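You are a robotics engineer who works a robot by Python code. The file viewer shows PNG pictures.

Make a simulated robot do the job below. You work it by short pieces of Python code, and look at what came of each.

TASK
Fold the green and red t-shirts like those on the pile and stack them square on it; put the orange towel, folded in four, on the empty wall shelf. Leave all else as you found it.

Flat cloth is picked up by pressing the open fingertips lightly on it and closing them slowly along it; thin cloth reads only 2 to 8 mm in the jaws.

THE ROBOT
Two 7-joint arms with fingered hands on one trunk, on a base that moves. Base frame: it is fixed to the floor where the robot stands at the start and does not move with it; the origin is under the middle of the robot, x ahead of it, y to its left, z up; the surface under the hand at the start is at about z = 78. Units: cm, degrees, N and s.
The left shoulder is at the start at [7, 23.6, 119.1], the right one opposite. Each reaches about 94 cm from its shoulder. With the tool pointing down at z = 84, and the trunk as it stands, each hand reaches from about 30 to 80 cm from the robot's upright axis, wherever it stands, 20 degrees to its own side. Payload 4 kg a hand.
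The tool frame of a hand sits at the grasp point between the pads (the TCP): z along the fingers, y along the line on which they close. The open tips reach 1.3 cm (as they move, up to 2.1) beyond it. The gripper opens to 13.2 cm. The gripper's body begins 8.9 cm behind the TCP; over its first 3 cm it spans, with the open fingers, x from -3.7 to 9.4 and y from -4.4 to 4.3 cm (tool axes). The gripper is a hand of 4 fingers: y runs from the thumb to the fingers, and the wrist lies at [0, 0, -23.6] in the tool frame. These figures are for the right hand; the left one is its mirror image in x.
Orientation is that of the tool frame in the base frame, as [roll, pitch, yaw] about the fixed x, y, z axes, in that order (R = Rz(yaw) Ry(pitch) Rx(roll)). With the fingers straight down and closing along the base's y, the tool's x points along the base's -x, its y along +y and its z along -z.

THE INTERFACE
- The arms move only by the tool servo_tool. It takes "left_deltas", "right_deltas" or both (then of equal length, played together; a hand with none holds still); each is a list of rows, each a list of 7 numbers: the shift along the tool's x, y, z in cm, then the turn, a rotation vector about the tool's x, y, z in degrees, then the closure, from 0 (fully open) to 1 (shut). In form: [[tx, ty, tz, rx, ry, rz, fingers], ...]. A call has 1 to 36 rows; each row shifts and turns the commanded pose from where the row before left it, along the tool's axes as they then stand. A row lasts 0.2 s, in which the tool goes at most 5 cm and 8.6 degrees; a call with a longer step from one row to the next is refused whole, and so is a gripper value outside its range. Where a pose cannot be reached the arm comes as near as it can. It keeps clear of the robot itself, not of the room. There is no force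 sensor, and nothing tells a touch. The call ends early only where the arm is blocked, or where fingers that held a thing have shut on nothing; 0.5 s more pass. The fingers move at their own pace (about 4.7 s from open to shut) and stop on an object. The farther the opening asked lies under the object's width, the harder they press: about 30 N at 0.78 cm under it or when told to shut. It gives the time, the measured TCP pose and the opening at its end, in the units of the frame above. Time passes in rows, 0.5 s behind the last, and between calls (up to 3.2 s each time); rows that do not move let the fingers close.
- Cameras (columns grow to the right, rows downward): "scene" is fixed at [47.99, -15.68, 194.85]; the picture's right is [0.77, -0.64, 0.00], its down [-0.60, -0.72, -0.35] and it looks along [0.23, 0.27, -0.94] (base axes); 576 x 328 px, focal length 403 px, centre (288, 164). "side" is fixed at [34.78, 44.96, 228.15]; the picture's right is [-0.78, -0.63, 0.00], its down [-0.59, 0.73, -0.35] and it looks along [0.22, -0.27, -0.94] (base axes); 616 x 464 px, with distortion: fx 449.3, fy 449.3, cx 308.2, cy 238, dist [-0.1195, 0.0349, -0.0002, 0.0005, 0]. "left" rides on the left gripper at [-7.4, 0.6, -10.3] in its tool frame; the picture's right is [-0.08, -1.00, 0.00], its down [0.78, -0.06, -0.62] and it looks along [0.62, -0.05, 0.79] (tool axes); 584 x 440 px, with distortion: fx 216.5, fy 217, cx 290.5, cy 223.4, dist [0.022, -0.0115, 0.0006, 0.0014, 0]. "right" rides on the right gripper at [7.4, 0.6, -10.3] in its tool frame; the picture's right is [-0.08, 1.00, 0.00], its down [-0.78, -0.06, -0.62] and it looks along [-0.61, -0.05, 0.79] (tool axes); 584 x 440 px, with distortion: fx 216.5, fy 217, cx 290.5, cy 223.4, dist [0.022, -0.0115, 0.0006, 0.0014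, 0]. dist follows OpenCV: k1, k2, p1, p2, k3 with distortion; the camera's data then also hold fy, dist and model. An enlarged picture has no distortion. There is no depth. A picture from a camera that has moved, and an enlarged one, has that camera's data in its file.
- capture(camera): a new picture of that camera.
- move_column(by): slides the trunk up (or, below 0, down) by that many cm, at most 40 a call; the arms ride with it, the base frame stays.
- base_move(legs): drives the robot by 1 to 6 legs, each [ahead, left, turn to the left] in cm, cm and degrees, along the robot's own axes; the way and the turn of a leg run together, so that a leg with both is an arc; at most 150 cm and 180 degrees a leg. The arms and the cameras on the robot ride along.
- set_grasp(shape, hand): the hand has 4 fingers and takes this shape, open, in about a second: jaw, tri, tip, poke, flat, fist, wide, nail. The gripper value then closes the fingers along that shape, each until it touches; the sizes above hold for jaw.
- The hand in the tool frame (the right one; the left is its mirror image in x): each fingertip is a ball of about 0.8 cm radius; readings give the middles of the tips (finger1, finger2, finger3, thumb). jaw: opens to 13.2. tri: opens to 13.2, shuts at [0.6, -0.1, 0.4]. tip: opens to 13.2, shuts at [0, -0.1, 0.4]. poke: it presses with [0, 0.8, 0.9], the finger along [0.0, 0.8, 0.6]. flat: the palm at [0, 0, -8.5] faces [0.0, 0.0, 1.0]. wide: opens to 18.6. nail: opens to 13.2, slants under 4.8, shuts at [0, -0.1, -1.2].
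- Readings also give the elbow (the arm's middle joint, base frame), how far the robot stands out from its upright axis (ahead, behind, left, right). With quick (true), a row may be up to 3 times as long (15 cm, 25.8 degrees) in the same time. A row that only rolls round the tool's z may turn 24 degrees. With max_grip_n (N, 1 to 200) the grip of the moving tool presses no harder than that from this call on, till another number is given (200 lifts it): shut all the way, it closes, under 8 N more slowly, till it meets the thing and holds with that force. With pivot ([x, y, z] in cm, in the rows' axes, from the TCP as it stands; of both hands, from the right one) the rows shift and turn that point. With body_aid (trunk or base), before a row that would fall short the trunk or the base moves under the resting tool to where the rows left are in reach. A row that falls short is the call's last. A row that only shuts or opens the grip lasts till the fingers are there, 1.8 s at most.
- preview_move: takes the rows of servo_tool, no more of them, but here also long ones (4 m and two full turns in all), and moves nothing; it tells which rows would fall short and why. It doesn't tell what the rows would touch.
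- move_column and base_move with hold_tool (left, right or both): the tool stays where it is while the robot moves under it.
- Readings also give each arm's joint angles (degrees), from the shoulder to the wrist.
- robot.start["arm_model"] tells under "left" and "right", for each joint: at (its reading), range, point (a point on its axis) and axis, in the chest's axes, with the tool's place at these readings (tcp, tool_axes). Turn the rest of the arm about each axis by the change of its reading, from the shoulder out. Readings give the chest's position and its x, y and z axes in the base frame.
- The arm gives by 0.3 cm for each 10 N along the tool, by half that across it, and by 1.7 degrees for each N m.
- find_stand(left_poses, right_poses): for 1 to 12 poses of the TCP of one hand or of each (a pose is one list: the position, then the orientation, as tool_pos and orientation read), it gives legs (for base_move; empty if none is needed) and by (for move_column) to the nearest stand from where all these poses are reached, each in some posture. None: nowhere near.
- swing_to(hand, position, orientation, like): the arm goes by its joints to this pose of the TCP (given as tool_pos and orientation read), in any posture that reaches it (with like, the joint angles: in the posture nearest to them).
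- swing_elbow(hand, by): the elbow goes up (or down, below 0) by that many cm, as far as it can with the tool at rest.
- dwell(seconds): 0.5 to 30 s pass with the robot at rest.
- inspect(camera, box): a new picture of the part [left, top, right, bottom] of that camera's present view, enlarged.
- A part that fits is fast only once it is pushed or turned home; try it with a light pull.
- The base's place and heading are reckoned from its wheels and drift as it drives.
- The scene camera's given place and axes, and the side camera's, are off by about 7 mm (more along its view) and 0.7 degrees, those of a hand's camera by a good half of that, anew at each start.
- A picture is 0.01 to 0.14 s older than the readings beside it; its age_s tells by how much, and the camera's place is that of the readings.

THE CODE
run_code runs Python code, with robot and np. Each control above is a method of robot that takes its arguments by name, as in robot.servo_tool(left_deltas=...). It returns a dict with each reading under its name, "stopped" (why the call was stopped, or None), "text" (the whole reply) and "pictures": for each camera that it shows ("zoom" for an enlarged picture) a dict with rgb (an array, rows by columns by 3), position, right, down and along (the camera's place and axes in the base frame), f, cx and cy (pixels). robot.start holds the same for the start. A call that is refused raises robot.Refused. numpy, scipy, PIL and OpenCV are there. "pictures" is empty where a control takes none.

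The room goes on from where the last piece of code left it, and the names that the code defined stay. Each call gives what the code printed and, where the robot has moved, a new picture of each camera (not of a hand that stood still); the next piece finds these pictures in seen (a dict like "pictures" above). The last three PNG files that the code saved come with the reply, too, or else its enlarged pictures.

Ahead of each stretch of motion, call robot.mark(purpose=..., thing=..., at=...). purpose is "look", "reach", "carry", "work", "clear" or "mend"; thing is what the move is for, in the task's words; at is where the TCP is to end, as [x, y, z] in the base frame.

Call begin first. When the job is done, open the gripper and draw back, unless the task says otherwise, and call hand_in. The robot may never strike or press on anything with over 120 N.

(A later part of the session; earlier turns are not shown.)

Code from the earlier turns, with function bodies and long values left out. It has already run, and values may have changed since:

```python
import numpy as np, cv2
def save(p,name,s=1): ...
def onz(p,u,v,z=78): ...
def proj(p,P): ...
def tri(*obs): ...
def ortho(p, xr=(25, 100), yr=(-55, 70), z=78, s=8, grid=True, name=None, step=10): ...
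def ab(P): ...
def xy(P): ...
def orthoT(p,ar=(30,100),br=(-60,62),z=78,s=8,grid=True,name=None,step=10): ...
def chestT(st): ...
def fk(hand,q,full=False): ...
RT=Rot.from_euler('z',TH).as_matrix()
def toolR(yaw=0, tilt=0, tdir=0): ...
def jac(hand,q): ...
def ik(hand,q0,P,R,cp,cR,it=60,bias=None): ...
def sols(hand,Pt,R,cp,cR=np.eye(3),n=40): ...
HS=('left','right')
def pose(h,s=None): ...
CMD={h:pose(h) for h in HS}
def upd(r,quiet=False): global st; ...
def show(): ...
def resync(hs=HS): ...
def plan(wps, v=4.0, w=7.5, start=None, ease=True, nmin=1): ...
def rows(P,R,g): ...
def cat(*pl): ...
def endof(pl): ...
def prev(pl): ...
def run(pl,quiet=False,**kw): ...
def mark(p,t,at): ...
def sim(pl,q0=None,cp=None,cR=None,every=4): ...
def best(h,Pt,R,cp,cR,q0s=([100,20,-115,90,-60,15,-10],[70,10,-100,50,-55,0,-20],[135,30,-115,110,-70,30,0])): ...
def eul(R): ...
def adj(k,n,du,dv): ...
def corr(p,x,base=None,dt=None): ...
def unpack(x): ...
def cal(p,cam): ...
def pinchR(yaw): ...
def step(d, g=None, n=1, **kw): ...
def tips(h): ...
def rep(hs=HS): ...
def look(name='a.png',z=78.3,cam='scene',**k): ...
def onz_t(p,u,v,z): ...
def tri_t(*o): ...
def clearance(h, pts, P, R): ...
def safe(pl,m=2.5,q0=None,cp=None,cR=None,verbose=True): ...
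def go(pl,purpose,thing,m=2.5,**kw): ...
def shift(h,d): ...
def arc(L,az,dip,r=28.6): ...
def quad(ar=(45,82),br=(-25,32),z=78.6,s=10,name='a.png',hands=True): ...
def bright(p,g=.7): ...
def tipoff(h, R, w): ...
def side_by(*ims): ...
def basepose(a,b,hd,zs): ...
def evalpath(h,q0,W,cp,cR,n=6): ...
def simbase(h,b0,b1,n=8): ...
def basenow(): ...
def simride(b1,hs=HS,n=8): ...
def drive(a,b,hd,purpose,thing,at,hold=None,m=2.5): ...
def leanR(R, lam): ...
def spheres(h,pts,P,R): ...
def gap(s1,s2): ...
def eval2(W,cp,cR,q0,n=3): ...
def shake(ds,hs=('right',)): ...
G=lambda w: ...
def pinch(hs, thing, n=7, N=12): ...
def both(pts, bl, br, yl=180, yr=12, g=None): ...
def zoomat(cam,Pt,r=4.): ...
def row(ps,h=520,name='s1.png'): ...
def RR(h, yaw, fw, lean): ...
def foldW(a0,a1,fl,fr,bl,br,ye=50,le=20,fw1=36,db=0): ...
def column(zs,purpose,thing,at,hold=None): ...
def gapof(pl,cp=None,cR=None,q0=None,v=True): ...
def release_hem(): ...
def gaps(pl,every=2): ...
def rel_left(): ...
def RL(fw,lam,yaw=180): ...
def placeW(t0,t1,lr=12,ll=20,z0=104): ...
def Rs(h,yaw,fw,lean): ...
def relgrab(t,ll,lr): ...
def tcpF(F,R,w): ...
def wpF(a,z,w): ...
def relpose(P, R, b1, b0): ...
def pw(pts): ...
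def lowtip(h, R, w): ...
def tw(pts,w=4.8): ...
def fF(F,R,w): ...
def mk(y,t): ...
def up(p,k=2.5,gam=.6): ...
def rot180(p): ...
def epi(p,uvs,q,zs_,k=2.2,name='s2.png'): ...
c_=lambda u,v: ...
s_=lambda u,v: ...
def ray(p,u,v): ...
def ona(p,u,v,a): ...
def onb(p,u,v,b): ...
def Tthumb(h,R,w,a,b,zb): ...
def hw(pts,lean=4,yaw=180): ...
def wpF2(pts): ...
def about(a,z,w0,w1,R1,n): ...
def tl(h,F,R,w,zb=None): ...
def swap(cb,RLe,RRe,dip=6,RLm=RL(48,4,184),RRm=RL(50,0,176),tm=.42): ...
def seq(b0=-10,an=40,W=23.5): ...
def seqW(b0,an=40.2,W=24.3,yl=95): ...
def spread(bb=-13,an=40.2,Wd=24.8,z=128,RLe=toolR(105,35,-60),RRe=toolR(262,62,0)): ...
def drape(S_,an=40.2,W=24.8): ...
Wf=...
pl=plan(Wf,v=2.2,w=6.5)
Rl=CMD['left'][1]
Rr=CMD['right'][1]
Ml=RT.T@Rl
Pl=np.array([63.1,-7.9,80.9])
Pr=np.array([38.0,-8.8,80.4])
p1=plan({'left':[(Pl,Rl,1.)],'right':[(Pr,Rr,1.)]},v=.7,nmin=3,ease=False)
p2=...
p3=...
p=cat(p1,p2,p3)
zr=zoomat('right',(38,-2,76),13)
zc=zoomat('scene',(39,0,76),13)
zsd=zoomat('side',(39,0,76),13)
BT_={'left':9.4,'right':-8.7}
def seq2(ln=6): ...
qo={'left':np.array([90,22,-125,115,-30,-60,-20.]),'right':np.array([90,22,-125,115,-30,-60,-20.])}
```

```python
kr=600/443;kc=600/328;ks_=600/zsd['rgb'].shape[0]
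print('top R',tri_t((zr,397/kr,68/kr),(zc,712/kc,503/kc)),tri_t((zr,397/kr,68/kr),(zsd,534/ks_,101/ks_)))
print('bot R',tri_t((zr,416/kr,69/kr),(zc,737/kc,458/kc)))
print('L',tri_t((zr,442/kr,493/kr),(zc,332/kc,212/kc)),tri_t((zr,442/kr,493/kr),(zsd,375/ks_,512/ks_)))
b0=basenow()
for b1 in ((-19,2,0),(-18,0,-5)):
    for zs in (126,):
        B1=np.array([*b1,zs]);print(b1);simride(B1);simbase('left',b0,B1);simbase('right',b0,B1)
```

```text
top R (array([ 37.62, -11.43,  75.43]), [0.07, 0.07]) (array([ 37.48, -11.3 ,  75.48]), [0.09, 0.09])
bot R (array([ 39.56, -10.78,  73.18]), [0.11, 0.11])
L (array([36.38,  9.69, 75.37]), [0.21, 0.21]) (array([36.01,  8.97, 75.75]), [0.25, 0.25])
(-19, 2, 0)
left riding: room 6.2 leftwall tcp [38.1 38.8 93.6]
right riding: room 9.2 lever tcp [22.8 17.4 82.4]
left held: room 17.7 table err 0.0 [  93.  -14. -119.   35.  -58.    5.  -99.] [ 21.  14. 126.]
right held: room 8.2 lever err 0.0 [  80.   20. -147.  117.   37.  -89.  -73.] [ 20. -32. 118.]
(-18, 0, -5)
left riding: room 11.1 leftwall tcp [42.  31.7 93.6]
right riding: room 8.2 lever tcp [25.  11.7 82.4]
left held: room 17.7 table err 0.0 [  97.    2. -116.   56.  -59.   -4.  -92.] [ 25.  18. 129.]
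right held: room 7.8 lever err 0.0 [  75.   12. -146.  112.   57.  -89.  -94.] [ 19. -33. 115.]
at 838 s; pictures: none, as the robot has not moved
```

```python
ok=drive(-19.3,1.5,0,'reach','orange towel',pose('right')[0],hold='both');show()
Rh={'left':Rs('left',180,60,7),'right':Rs('right',180,60,5)};B={'left':9.4,'right':-8.8}
def wpF3(pts): return {h:[(tcpF((p[h][0],B[h],p[h][1]),Rh[h],p['w']),Rh[h],G(p['w'])) for p in pts] for h in HS}
E=wpF3([dict(left=(33,72.0),right=(33.5,71.2),w=10.6)])
pl=plan({'left':[((44,5,92),toolR(150,40,0),G(7.5)),((35,9,85),Rs('left',175,54,6),G(9.8)),E['left'][0]],
         'right':[((32,-8.6,81),None,G(7.5)),((33.5,-8.8,79),None,G(9.8)),E['right'][0]]},v=3,w=6.5)
p2=plan(wpF3([dict(left=(39.0,72.0),right=(41.0,71.2),w=10.6)]),v=1.8,start=endof(pl))
p=cat(pl,p2);gapof(p);safe(p,1);prev(p);sim(p,every=4)
```

```text
left held: room 17.7 table err 0.0 [  93.  -14. -119.   35.  -58.    5.  -99.] [ 21.  14. 126.]
right held: room 8.1 lever err 0.0 [  79.   19. -147.  116.   44.  -89.  -79.] [ 20. -32. 117.]
base [-19.55   2.05  -0.2  126.  ]
left P [57.19 -3.1  92.98] cmd [57.19 -3.1  92.98] z [ 0.44  0.   -0.9 ] y [-0.38  0.9  -0.19] w 4.83 q [  93.  -15. -119.   33.  -59.    5.  -99.] el [ 20.  14. 126.]
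right P [31.35 -8.33 81.96] cmd [31.35 -8.33 81.96] z [ 0.84 -0.03 -0.54] y [-0.54  0.05 -0.84] w 5.96 q [  80.   19. -148.  117.   43.  -88.  -77.] el [ 20. -32. 118.]
t 844.6 chest [-18.82, -2.23, 126.0] base [-19.55, -2.02, 11.7] out [80.0, 29.0, 30.0, 41.0]
gap between arms 11.2 row 12
left least room 2.4 table row 21 ikerr 0.0 elbow b 17..40 end q [  69.   26. -132.   96.   30.  -62.  -77.] el [ 17.  38. 113.]
right least room 0.3 table row 21 ikerr 0.0 elbow b -36..-32 end q [  69.   28. -130.   93.   26.  -60.  -76.] el [ 17. -36. 112.]
21 rows: every row is in reach
left 4 [49.  2. 93.] q [  94.   10. -109.   82.  -61.  -25.  -64.] el [ 23.  28. 128.] wr [ 35.   4. 120.] err 0.0
left 8 [41.  6. 91.] q [  90.   22. -109.  109.  -62.  -49.  -33.] el [ 21.  35. 125.] wr [ 25.   9. 116.] err 0.0
left 12 [35.  9. 85.] q [  92.   24. -141.  119.   -3.  -70.  -41.] el [ 21.  37. 125.] wr [ 18.  18. 104.] err 0.0
left 16 [36. 10. 77.] q [  72.   21. -145.  102.   47.  -70.  -81.] el [ 19.  36. 114.] wr [15. 20. 91.] err 0.0
left 20 [41. 10. 77.] q [  70.   26. -133.   97.   32.  -63.  -77.] el [ 17.  38. 113.] wr [19. 19. 92.] err 0.0
left 21 [42. 10. 77.] q [  69.   26. -132.   96.   30.  -62.  -77.] el [ 17.  38. 113.] wr [19. 19. 92.] err 0.0
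right 4 [32. -8. 82.] q [  79.   20. -146.  115.   42.  -87.  -78.] el [ 20. -33. 117.] wr [ 12. -15.  96.] err 0.0
right 8 [32. -9. 81.] q [  77.   21. -145.  113.   42.  -85.  -79.] el [ 19. -33. 116.] wr [ 12. -16.  95.] err 0.0
right 12 [34. -9. 79.] q [  74.   23. -142.  109.   40.  -81.  -80.] el [ 18. -34. 114.] wr [ 13. -16.  93.] err 0.0
right 16 [37. -9. 77.] q [  72.   23. -145.  101.   45.  -69.  -82.] el [ 18. -34. 113.] wr [ 15. -18.  90.] err 0.0
right 20 [43. -9. 77.] q [  69.   27. -131.   94.   28.  -61.  -77.] el [ 17. -36. 112.] wr [ 20. -18.  91.] err 0.0
right 21 [44. -9. 77.] q [  69.   28. -130.   93.   26.  -60.  -76.] el [ 17. -36. 112.] wr [ 21. -18.  91.] err 0.0
at 845 s; pictures: scene, side
```

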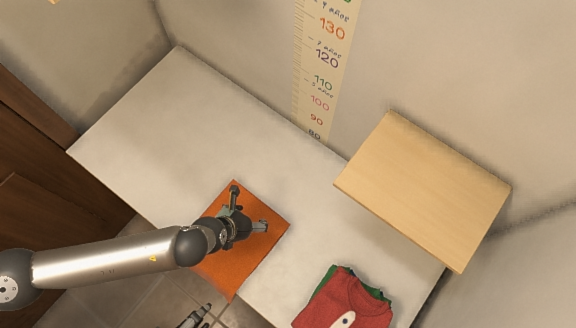

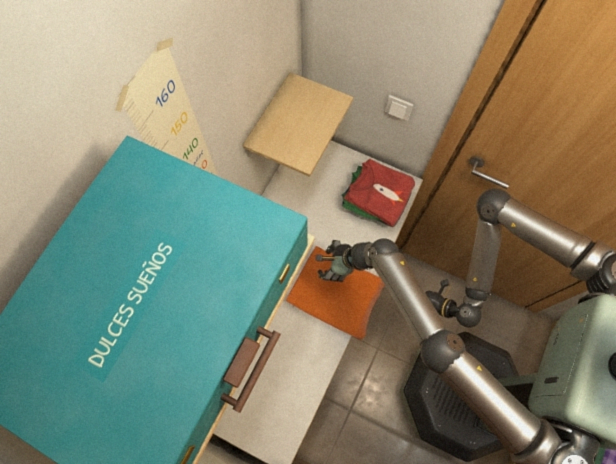

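```python
r=go(pl,'reach','orange towel',m=3)
HP={h:cal(robot.capture(camera=h)['pictures'][h],h) for h in HS}
zl=zoomat('left',(38,4,75),9);zr=zoomat('right',(38,-4,75),9);row([zl,zr],h=700)
Z=quad(ar=(28,70),br=(-20,20),z=76,s=15,hands=False);print(tips('left').round(1),tips('right').round(1))
```

```text
left least room 8.0 table row 15 ikerr 0.0 elbow b 17..40 end q [  73.   20. -147.  103.   49.  -72.  -82.] el [ 19.  35. 114.]
right least room 7.3 table row 15 ikerr 0.0 elbow b -34..-32 end q [  72.   22. -147.  102.   48.  -70.  -82.] el [ 18. -34. 113.]
15 rows: every row is in reach
left P [35.53 10.11 77.43] cmd [35.61  9.8  77.5 ] z [ 0.86 -0.1  -0.49] y [-0.5  -0.06 -0.86] w 10.4 q [  73.   19. -148.  103.   51.  -72.  -83.] el [ 19.  35. 114.]
right P [35.97 -8.93 76.74] cmd [36.11 -9.09 76.71] z [ 0.87  0.07 -0.49] y [-0.5   0.04 -0.87] w 10.58 q [  70.   23. -145.  102.   52.  -70.  -88.] el [ 17. -34. 113.]
t 848.8 chest [-19.0, -2.12, 125.94] base [-19.55, -2.02, 11.7] out [60.0, 29.0, 41.0, 44.0]
[[33.1 12.  71.7]
 [32.9  9.6 71.9]
 [32.8  7.4 72.2]
 [38.9 10.4 82.6]] [[ 33.5 -10.9  71.1]
 [ 33.3  -8.7  71.2]
 [ 33.2  -6.3  71.3]
 [ 39.4  -9.2  81.9]]
at 849 s; pictures: scene, right, left, side, s1.png, a.png
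```

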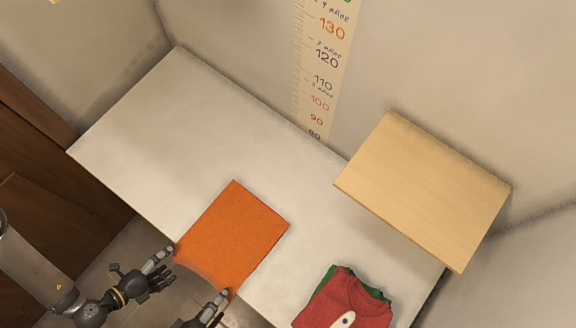

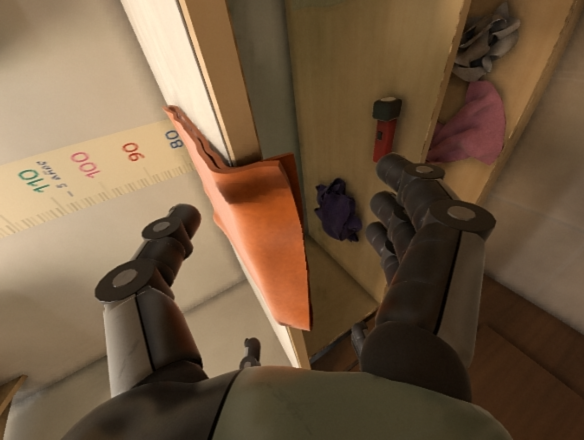

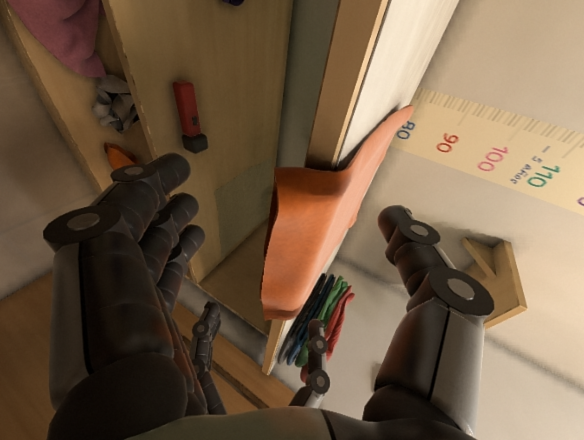

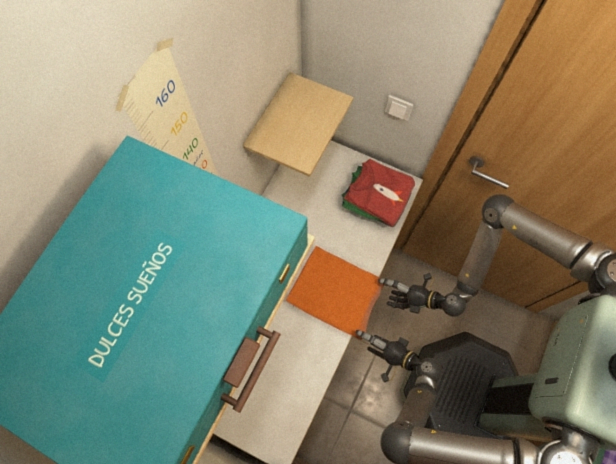

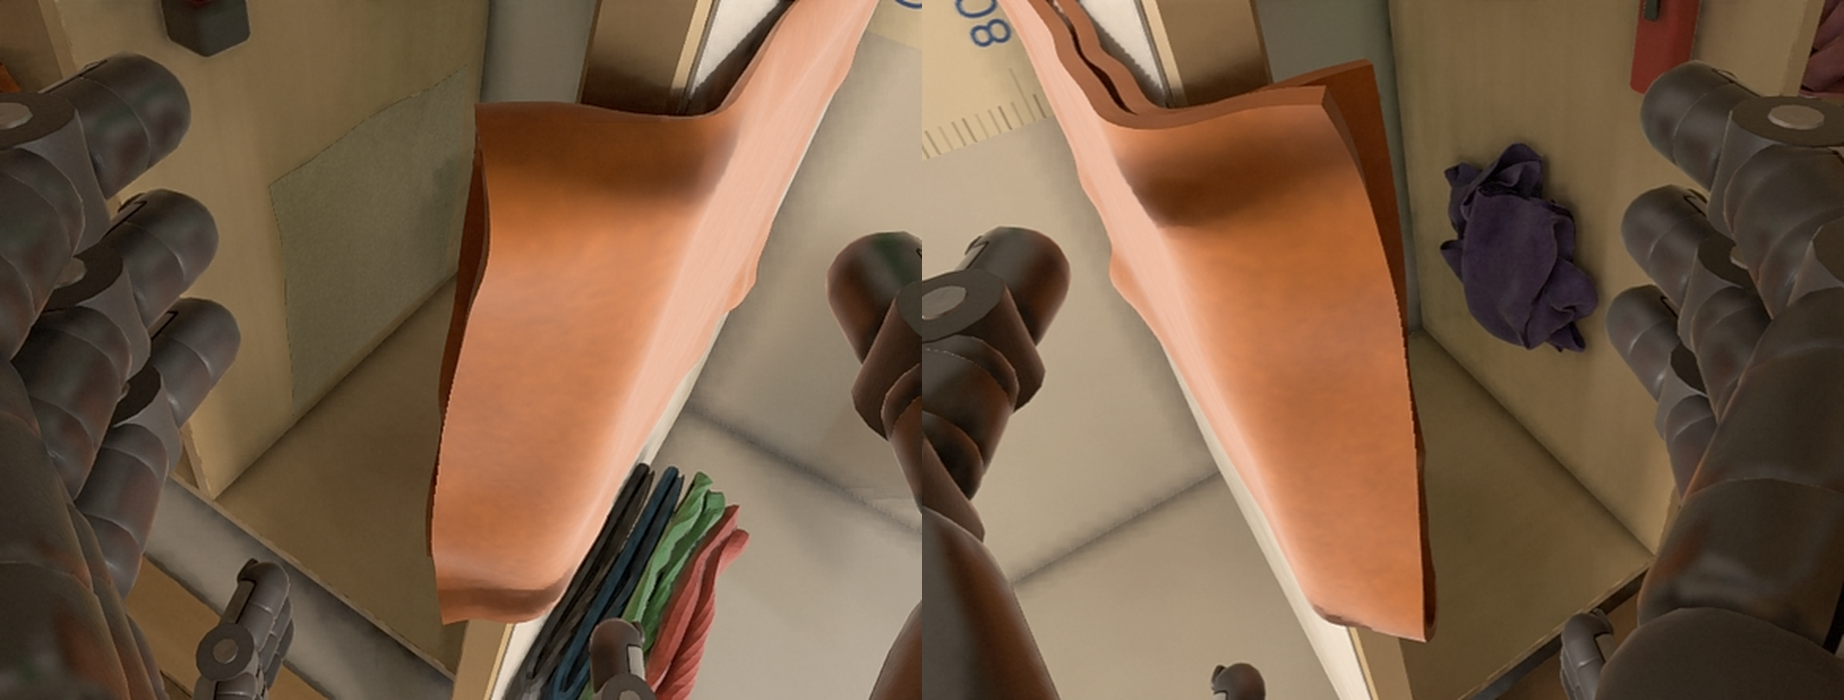

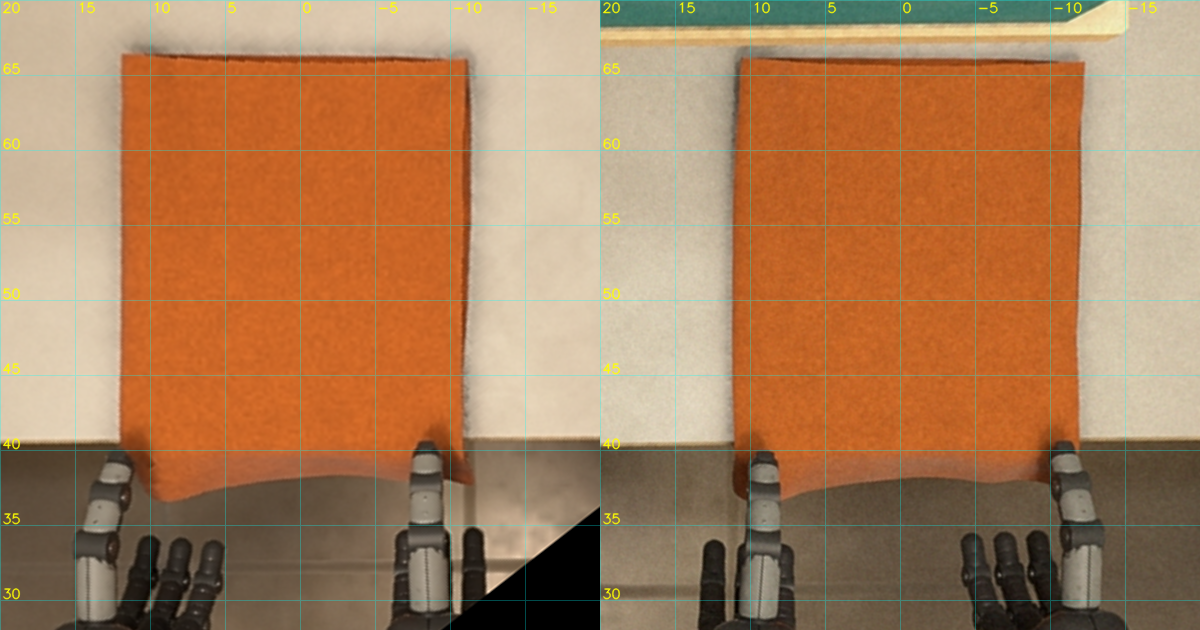

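```python
k=700/443
for n,ul,ur in (('nose L',(476,103),(505,641)),('top R',(442,622),(403,90)),('bot R',(428,552),(448,62))): print(n,tri_t((zl,ul[0]/k,ul[1]/k),(zr,ur[0]/k,ur[1]/k)))
for h,p_,pts in (('left',zl,((700,30),(688,100))),('right',zr,((1160-922,30),(1168-922,95)))):
    for u,v in pts: print(h,'table edge',onz_t(p_,u/k,v/k,78.1).round(2),ona(p_,u/k,v/k,40.7).round(2))
```

```text
nose L (array([37.15, 11.66, 75.25]), [0.02, 0.02])
top R (array([ 37.67, -11.54,  75.63]), [0.06, 0.06])
bot R (array([ 39.45, -10.86,  73.66]), [0.09, 0.09])
left table edge [39.52 13.22 78.1 ] [40.7  12.73 77.81]
left table edge [40.23 11.57 78.1 ] [40.7  11.33 77.99]
right table edge [ 38.26 -13.19  78.1 ] [ 40.7  -12.34  77.56]
right table edge [ 39.2  -11.73  78.1 ] [ 40.7  -11.07  77.79]
at 849 s; pictures: none, as the robot has not moved
```

```python
B={'left':9.3,'right':-8.9}
D3=lambda l,r,w:dict(left=l,right=r,w=w)
p1=plan(wpF3([D3((39.0,72.0),(41.0,71.3),10.6)]),v=1.6)
p2=plan(wpF3([D3((39.3,73.2),(41.0,72.4),10.2),D3((38.7,74.3),(39.4,73.2),9.4),D3((38.1,75.6),(37.9,75.0),7.8),D3((37.7,77.1),(37.3,77.0),5.5)]),nmin=11,ease=False,start=endof(p1))
p=cat(p1,p2);r=go(p,'reach','orange towel',m=0,quiet=True)
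row([zoomat('left',(38,6,78),7),zoomat('right',(38,-6,78),7)],h=700)
Z=quad(ar=(28,70),br=(-20,20),z=78.8,s=15,hands=False);print(tips('left').round(1),tips('right').round(1))
```

```text
left least room 2.4 table row 6 ikerr 0.0 elbow b 36..39 end q [  73.   27. -135.  104.   35.  -68.  -81.] el [ 18.  39. 114.]
right least room 0.3 table row 6 ikerr 0.0 elbow b -37..-35 end q [  72.   30. -136.  105.   39.  -67.  -86.] el [ 17. -37. 114.]
17 rows: every row is in reach
[[37.8 11.9 76.6]
 [37.5  9.6 76.8]
 [37.4  7.4 77.1]
 [41.2 10.1 83.4]] [[ 37.3 -11.   76.6]
 [ 37.1  -8.7  76.9]
 [ 37.1  -6.5  77.1]
 [ 40.9  -9.1  83.3]]
at 853 s; pictures: scene, right, left, side, s1.png, a.png
```

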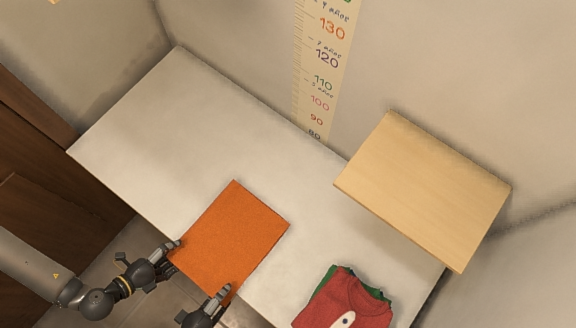

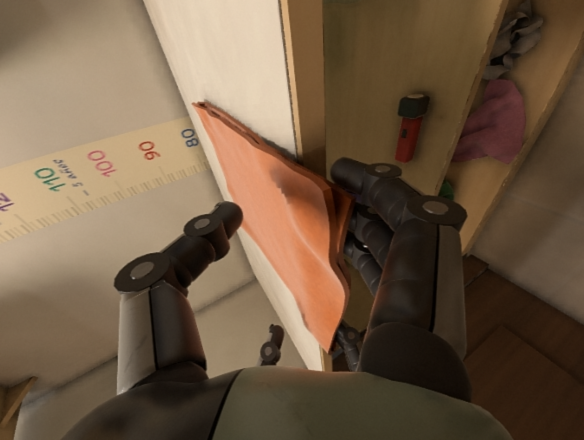

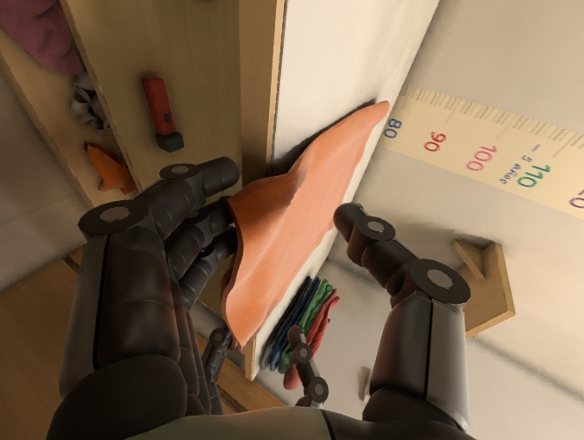

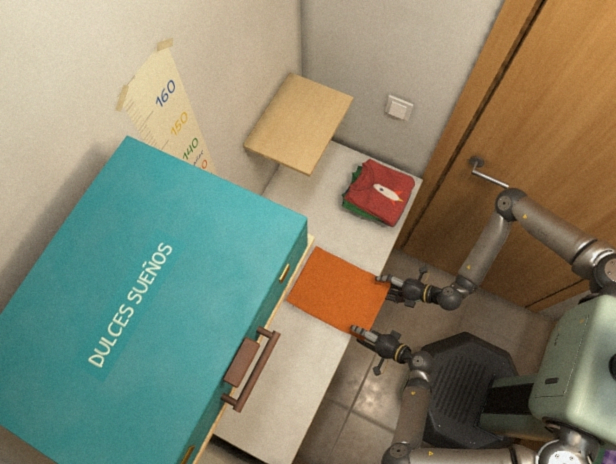

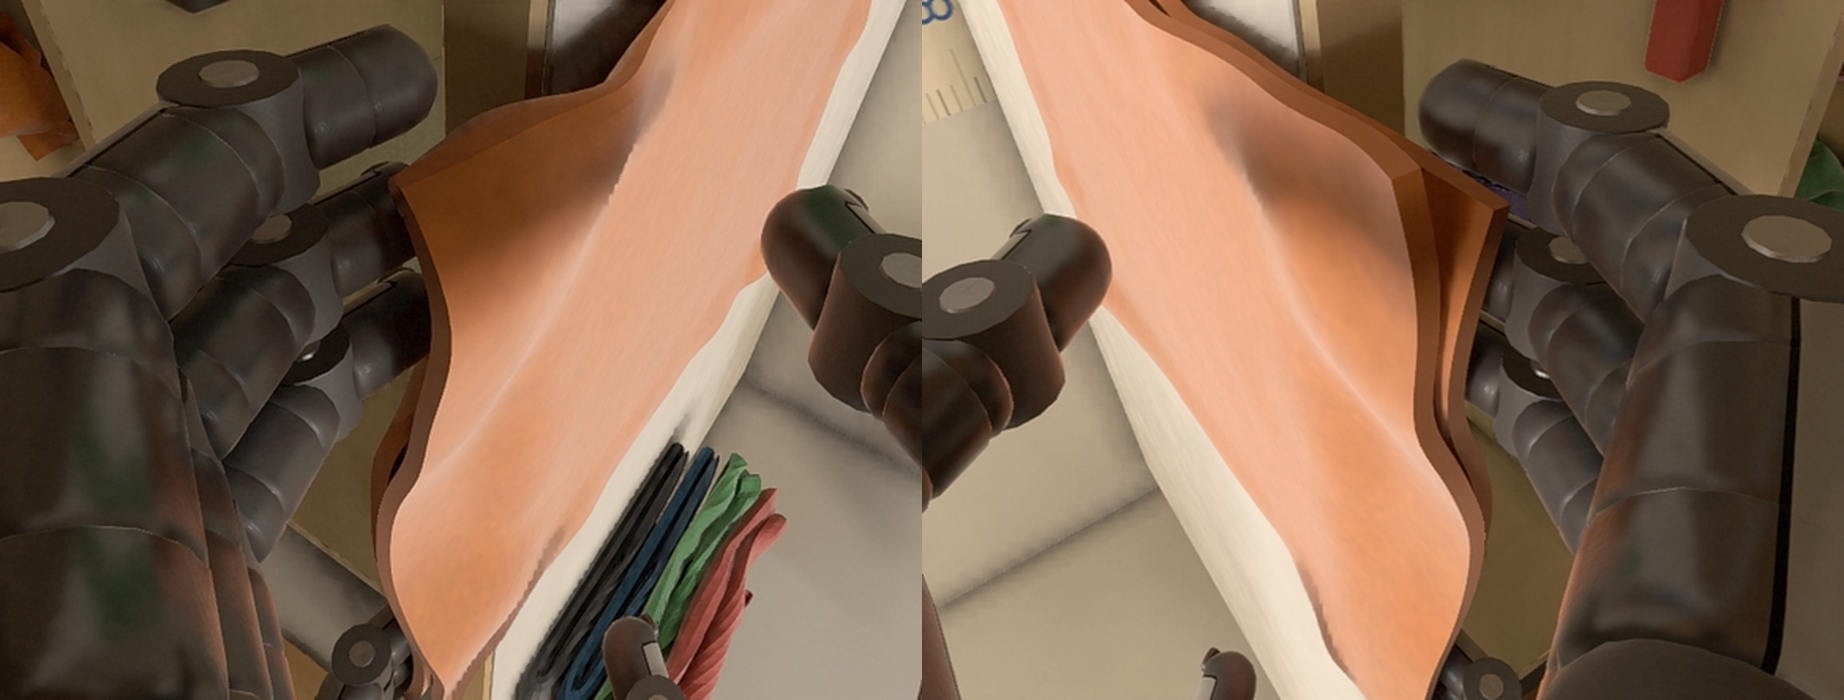

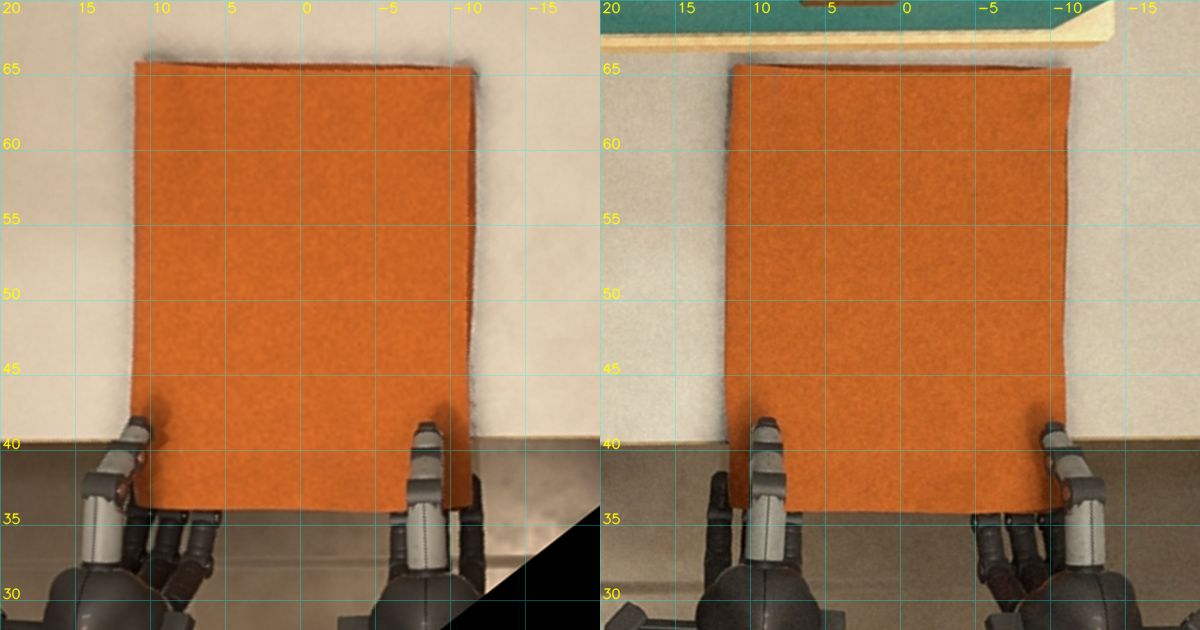

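```python
B={'left':9.0,'right':-8.9}
p=plan(wpF3([D3((37.8,77.8),(37.5,77.8),1.2)]),nmin=8,ease=False)
r=go(p,'reach','orange towel',m=1,quiet=True,max_grip_n=14)
step({h:[0,0,0] for h in HS},g=1.0,n=1);step({h:[0,0,0] for h in HS},n=2);rep()
row([zoomat('left',(38,8,79),6),zoomat('right',(38,-8,79),6)],h=700)
BL,BR=CMD['left'][0][1],CMD['right'][0][1]
def fw(pts,ln=6): return {h:[((a+(.3 if h=='left' else 0),BL if h=='left' else BR,z),Rs(h,180,t,ln),1.) for a,z,t in pts] for h in HS}
pl=plan(fw([(40,83.5,52),(43.5,88,38),(46.5,90.5,24)]),v=2,w=5);gapof(pl);safe(pl);prev(pl);sim(pl,every=3)
```

```text
left least room 6.1 table row 1 ikerr 0.0 elbow b 39..40 end q [  67.   27. -132.  102.   43.  -67.  -90.] el [ 16.  39. 112.]
right least room 4.9 lever row 1 ikerr 0.0 elbow b -39..-38 end q [  64.   32. -129.  104.   48.  -64. -100.] el [ 14. -38. 111.]
8 rows: every row is in reach
left [37.99  9.38 79.2 ] cmd [38.06  9.13 79.24] ori [-119.7, -5.9, -81.5] w 0.62 tipz [0.24 0.52 0.39 0.14] chest 126.0
right [37.64 -8.82 79.26] cmd [37.76 -8.99 79.24] ori [-119.8, 4.0, -75.7] w 0.6 tipz [0.33 0.51 0.41 0.2 ] chest 126.0
gap between arms 11.1 row 1
left least room 6.5 table row 1 ikerr 0.0 elbow b 34..44 end q [ 62.  20. -55.  81. -84. -45. -48.] el [ 18.  35. 112.]
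right least room 1.2 lever row 4 ikerr 0.0 elbow b -43..-34 end q [ 61.  24. -55.  84. -84. -43. -49.] el [ 17. -34. 112.]
10 rows: every row is in reach
left 3 [40.  9. 83.] q [ 57.  38. -99. 109.   6. -66. -86.] el [ 12.  44. 109.] wr [19. 19. 99.] err 0.0
left 6 [43.  9. 88.] q [ 42.  28. -52. 102. -59. -64. -66.] el [ 11.  39. 104.] wr [ 29.  18. 110.] err 0.0
left 9 [46.  9. 90.] q [ 59.  21. -54.  84. -83. -48. -48.] el [ 17.  35. 111.] wr [ 37.  16. 117.] err 0.0
left 10 [47.  9. 90.] q [ 62.  20. -55.  81. -84. -45. -48.] el [ 18.  35. 112.] wr [ 38.  16. 118.] err 0.0
right 3 [40. -9. 83.] q [  57.   42. -100.  111.    7.  -63.  -87.] el [ 11. -43. 110.] wr [ 19. -18.  99.] err 0.0
right 6 [43. -9. 88.] q [ 49.  35. -61. 104. -58. -58. -58.] el [ 11. -40. 107.] wr [ 28. -17. 111.] err 0.0
right 9 [46. -9. 90.] q [ 58.  25. -54.  87. -83. -46. -49.] el [ 16. -34. 111.] wr [ 37. -16. 117.] err 0.0
right 10 [47. -9. 90.] q [ 61.  24. -55.  84. -84. -43. -49.] el [ 17. -34. 112.] wr [ 38. -16. 118.] err 0.0
at 857 s; pictures: scene, right, left, side, s1.png
```

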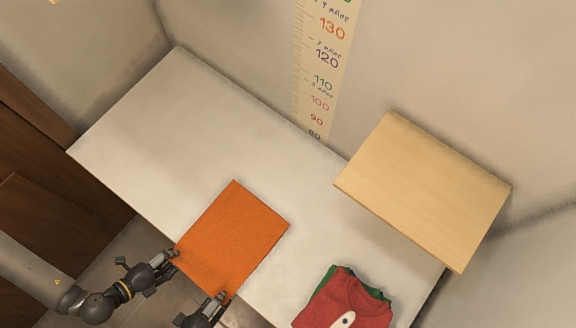

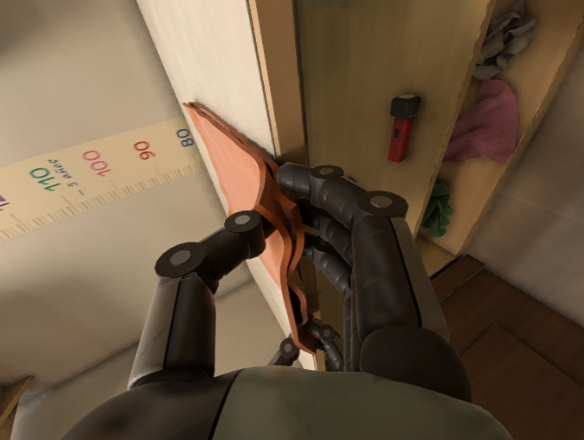

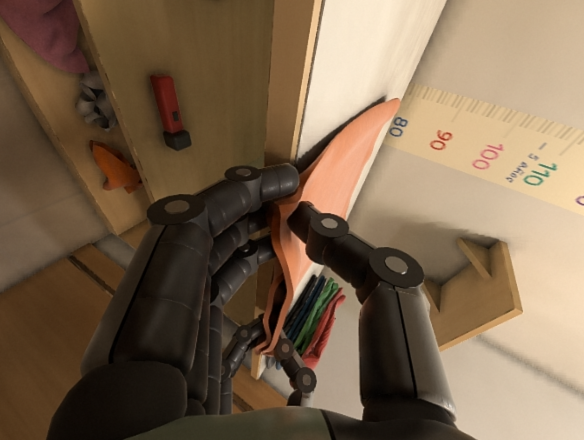

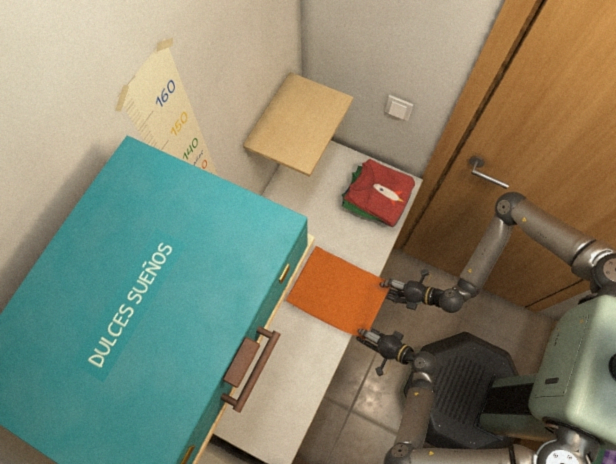

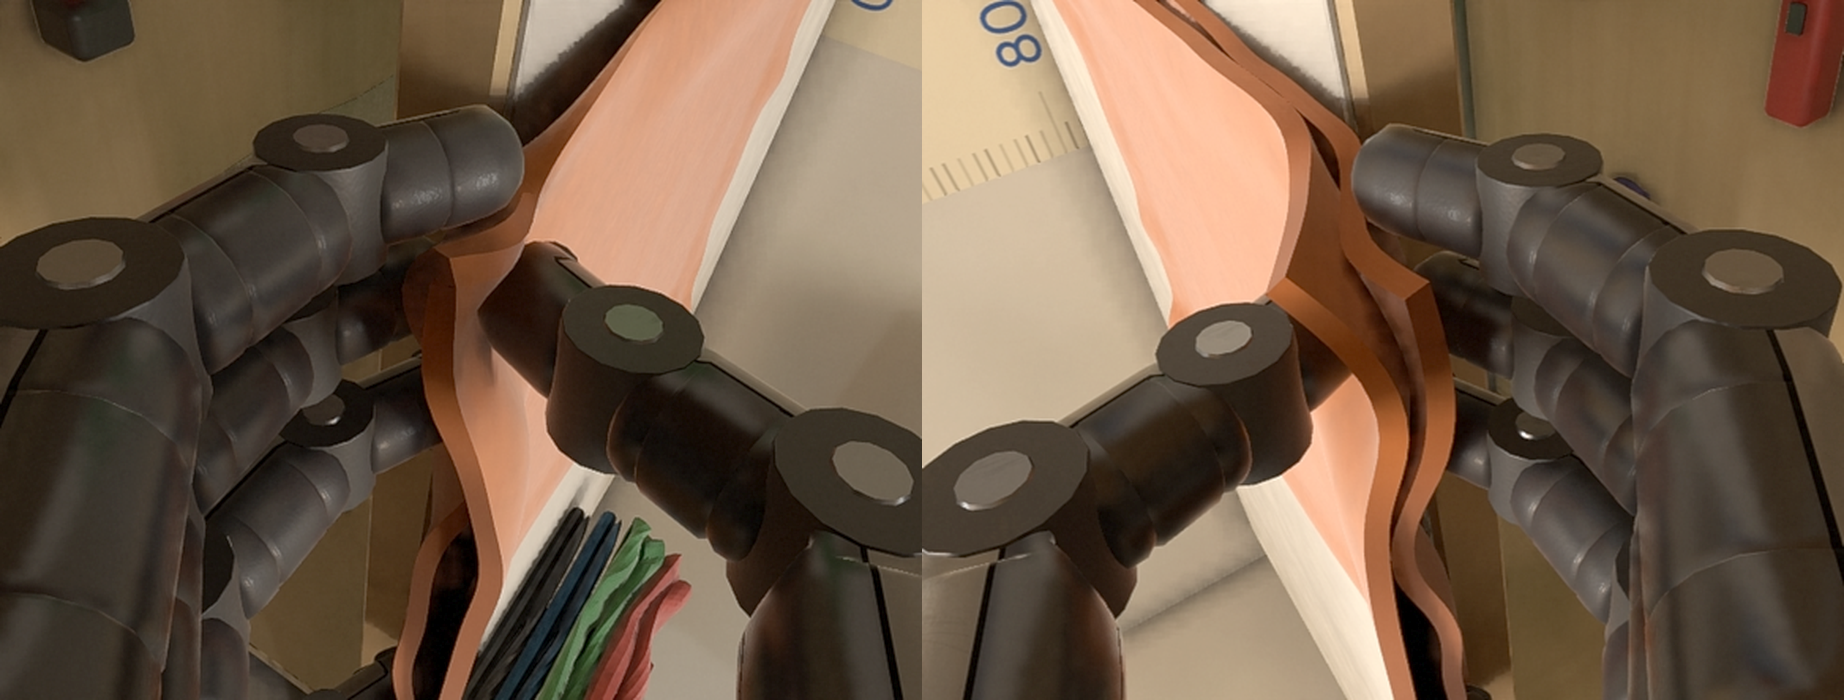

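```python
mark('work','orange towel',pose('right')[0]);upd(robot.swing_elbow(hand='right',by=11),True)
mark('work','orange towel',pose('left')[0]);upd(robot.swing_elbow(hand='left',by=10),True);show()
pl=plan(fw([(40,83.5,52),(43.5,88,38),(46.5,90.5,24)]),v=2,w=5);gapof(pl);safe(pl);prev(pl);sim(pl,every=3)
```

```text
left P [37.94  9.38 79.15] cmd [38.06  9.13 79.24] z [ 0.86 -0.1  -0.49] y [-0.5  -0.06 -0.86] w 0.14 q [  81.   18. -147.  104.   27.  -73.  -60.] el [ 20.  34. 118.]
right P [37.66 -8.76 79.27] cmd [37.76 -8.99 79.24] z [ 0.87  0.07 -0.5 ] y [-0.5   0.04 -0.87] w 0.48 q [  77.   24. -146.  106.   40.  -71.  -76.] el [ 19. -34. 116.]
t 859.3 chest [-18.94, -2.11, 125.93] base [-19.55, -2.02, 11.7] out [59.0, 29.0, 40.0, 44.0]
gap between arms 11.1 row 1
left least room 6.5 table row 1 ikerr 0.0 elbow b 36..43 end q [ 71.  24. -71.  83. -77. -34. -42.] el [ 19.  36. 116.]
right least room 3.9 lever row 4 ikerr 0.0 elbow b -43..-36 end q [ 72.  28. -74.  86. -75. -32. -43.] el [ 18. -36. 117.]
10 rows: every row is in reach
left 3 [40.  9. 83.] q [  72.   34. -114.  109.   -7.  -66.  -61.] el [ 16.  42. 115.] wr [ 21.  18. 102.] err 0.0
left 6 [43.  9. 88.] q [ 63.  33. -79. 102. -57. -54. -44.] el [ 16.  41. 113.] wr [ 29.  16. 112.] err 0.0
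left 9 [46.  9. 90.] q [ 70.  25. -72.  86. -75. -37. -41.] el [ 19.  37. 116.] wr [ 36.  15. 118.] err 0.0
left 10 [47.  9. 90.] q [ 71.  24. -71.  83. -77. -34. -42.] el [ 19.  36. 116.] wr [ 38.  15. 119.] err 0.0
right 3 [40. -9. 83.] q [  70.   39. -114.  111.    1.  -64.  -70.] el [ 14. -42. 115.] wr [ 20. -18. 101.] err 0.0
right 6 [43. -9. 88.] q [ 64.  37. -81. 105. -54. -51. -46.] el [ 14. -41. 113.] wr [ 28. -16. 112.] err 0.0
right 9 [46. -9. 90.] q [ 71.  30. -74.  89. -73. -34. -42.] el [ 18. -37. 116.] wr [ 36. -15. 118.] err 0.0
right 10 [47. -9. 90.] q [ 72.  28. -74.  86. -75. -32. -43.] el [ 18. -36. 117.] wr [ 37. -15. 119.] err 0.0
at 859 s; pictures: scene, left, side
```

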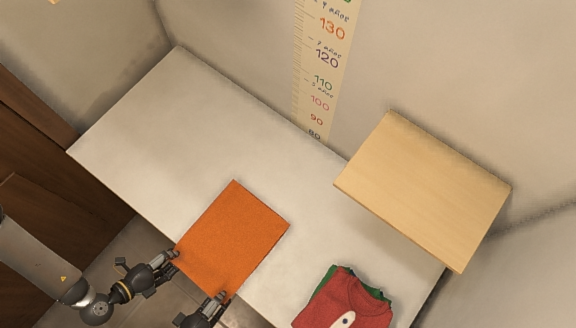

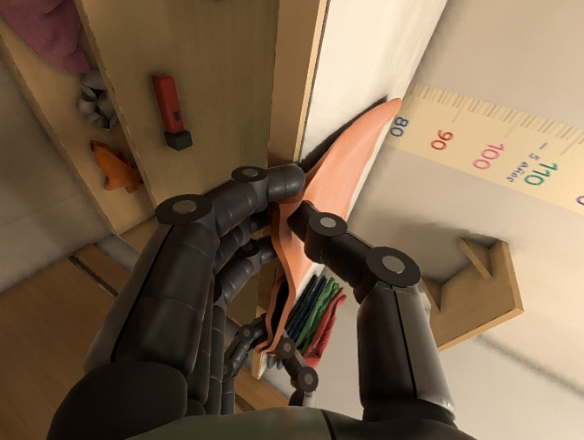

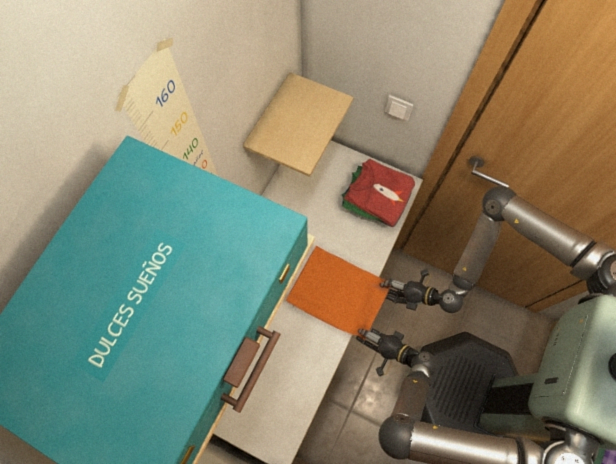

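```python
def fw2(pts): return {h:[((a+(.3 if h=='left' else 0),BL if h=='left' else BR,z),Rs(h,180,t,ll if h=='left' else lr),1.) for a,z,t,ll,lr in pts] for h in HS}
best_=None
for pts in ([(41,84.8,56,5,0),(45,89,42,4,-2),(48,90.3,24,4,0)],[(41,84.8,58,5,1),(45,89,48,4,-3),(48.5,90.3,26,4,-1)],[(41,84.5,50,5,-2),(45,89,36,4,-3),(48,90.3,22,4,0)]):
    pl=plan(fw2(pts),v=2,w=5);g=gapof(pl);safe(pl)
pl=plan(fw2([(41,84.8,56,5,0),(45,89,42,4,-2),(48,90.3,24,4,0)]),v=2,w=5)
r=go(pl,'work','orange towel',m=5)
row([robot.capture(camera=h)['pictures'][h] for h in HS],h=660)
Z=quad(ar=(28,70),br=(-20,20),z=78.8,s=15,hands=False)
```

```text
gap between arms 9.3 row 7
left least room 6.5 table row 1 ikerr 0.0 elbow b 34..43 end q [ 68.  20. -65.  77. -80. -39. -47.] el [ 19.  34. 115.]
right least room 2.1 lever row 5 ikerr 0.0 elbow b -41..-16 end q [  38.  -10.    4.   78.  -84. -101.  -98.] el [ 11. -16. 101.]
gap between arms 8.9 row 7
left least room 6.4 table row 1 ikerr 0.0 elbow b 35..43 end q [ 67.  20. -64.  78. -78. -42. -48.] el [ 19.  35. 114.]
right least room 2.6 lever row 6 ikerr 0.0 elbow b -41..-18 end q [ 39.  -6.  -2.  78. -84. -96. -93.] el [ 12. -18. 101.]
gap between arms 9.1 row 6
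left least room 6.4 table row 1 ikerr 0.0 elbow b 34..43 end q [ 70.  19. -68.  75. -80. -36. -46.] el [ 20.  34. 116.]
right least room 2.5 lever row 4 ikerr 0.0 elbow b -41..-15 end q [  39.  -12.    7.   76.  -82. -103. -101.] el [ 12. -15. 101.]
left least room 6.5 table row 1 ikerr 0.0 elbow b 34..43 end q [ 68.  20. -65.  77. -80. -39. -47.] el [ 19.  34. 115.]
right least room 2.1 lever row 5 ikerr 0.0 elbow b -41..-16 end q [  38.  -10.    4.   78.  -84. -101.  -98.] el [ 11. -16. 101.]
11 rows: every row is in reach
NOT RUN
at 859 s; pictures: scene, side, s1.png, a.png
```

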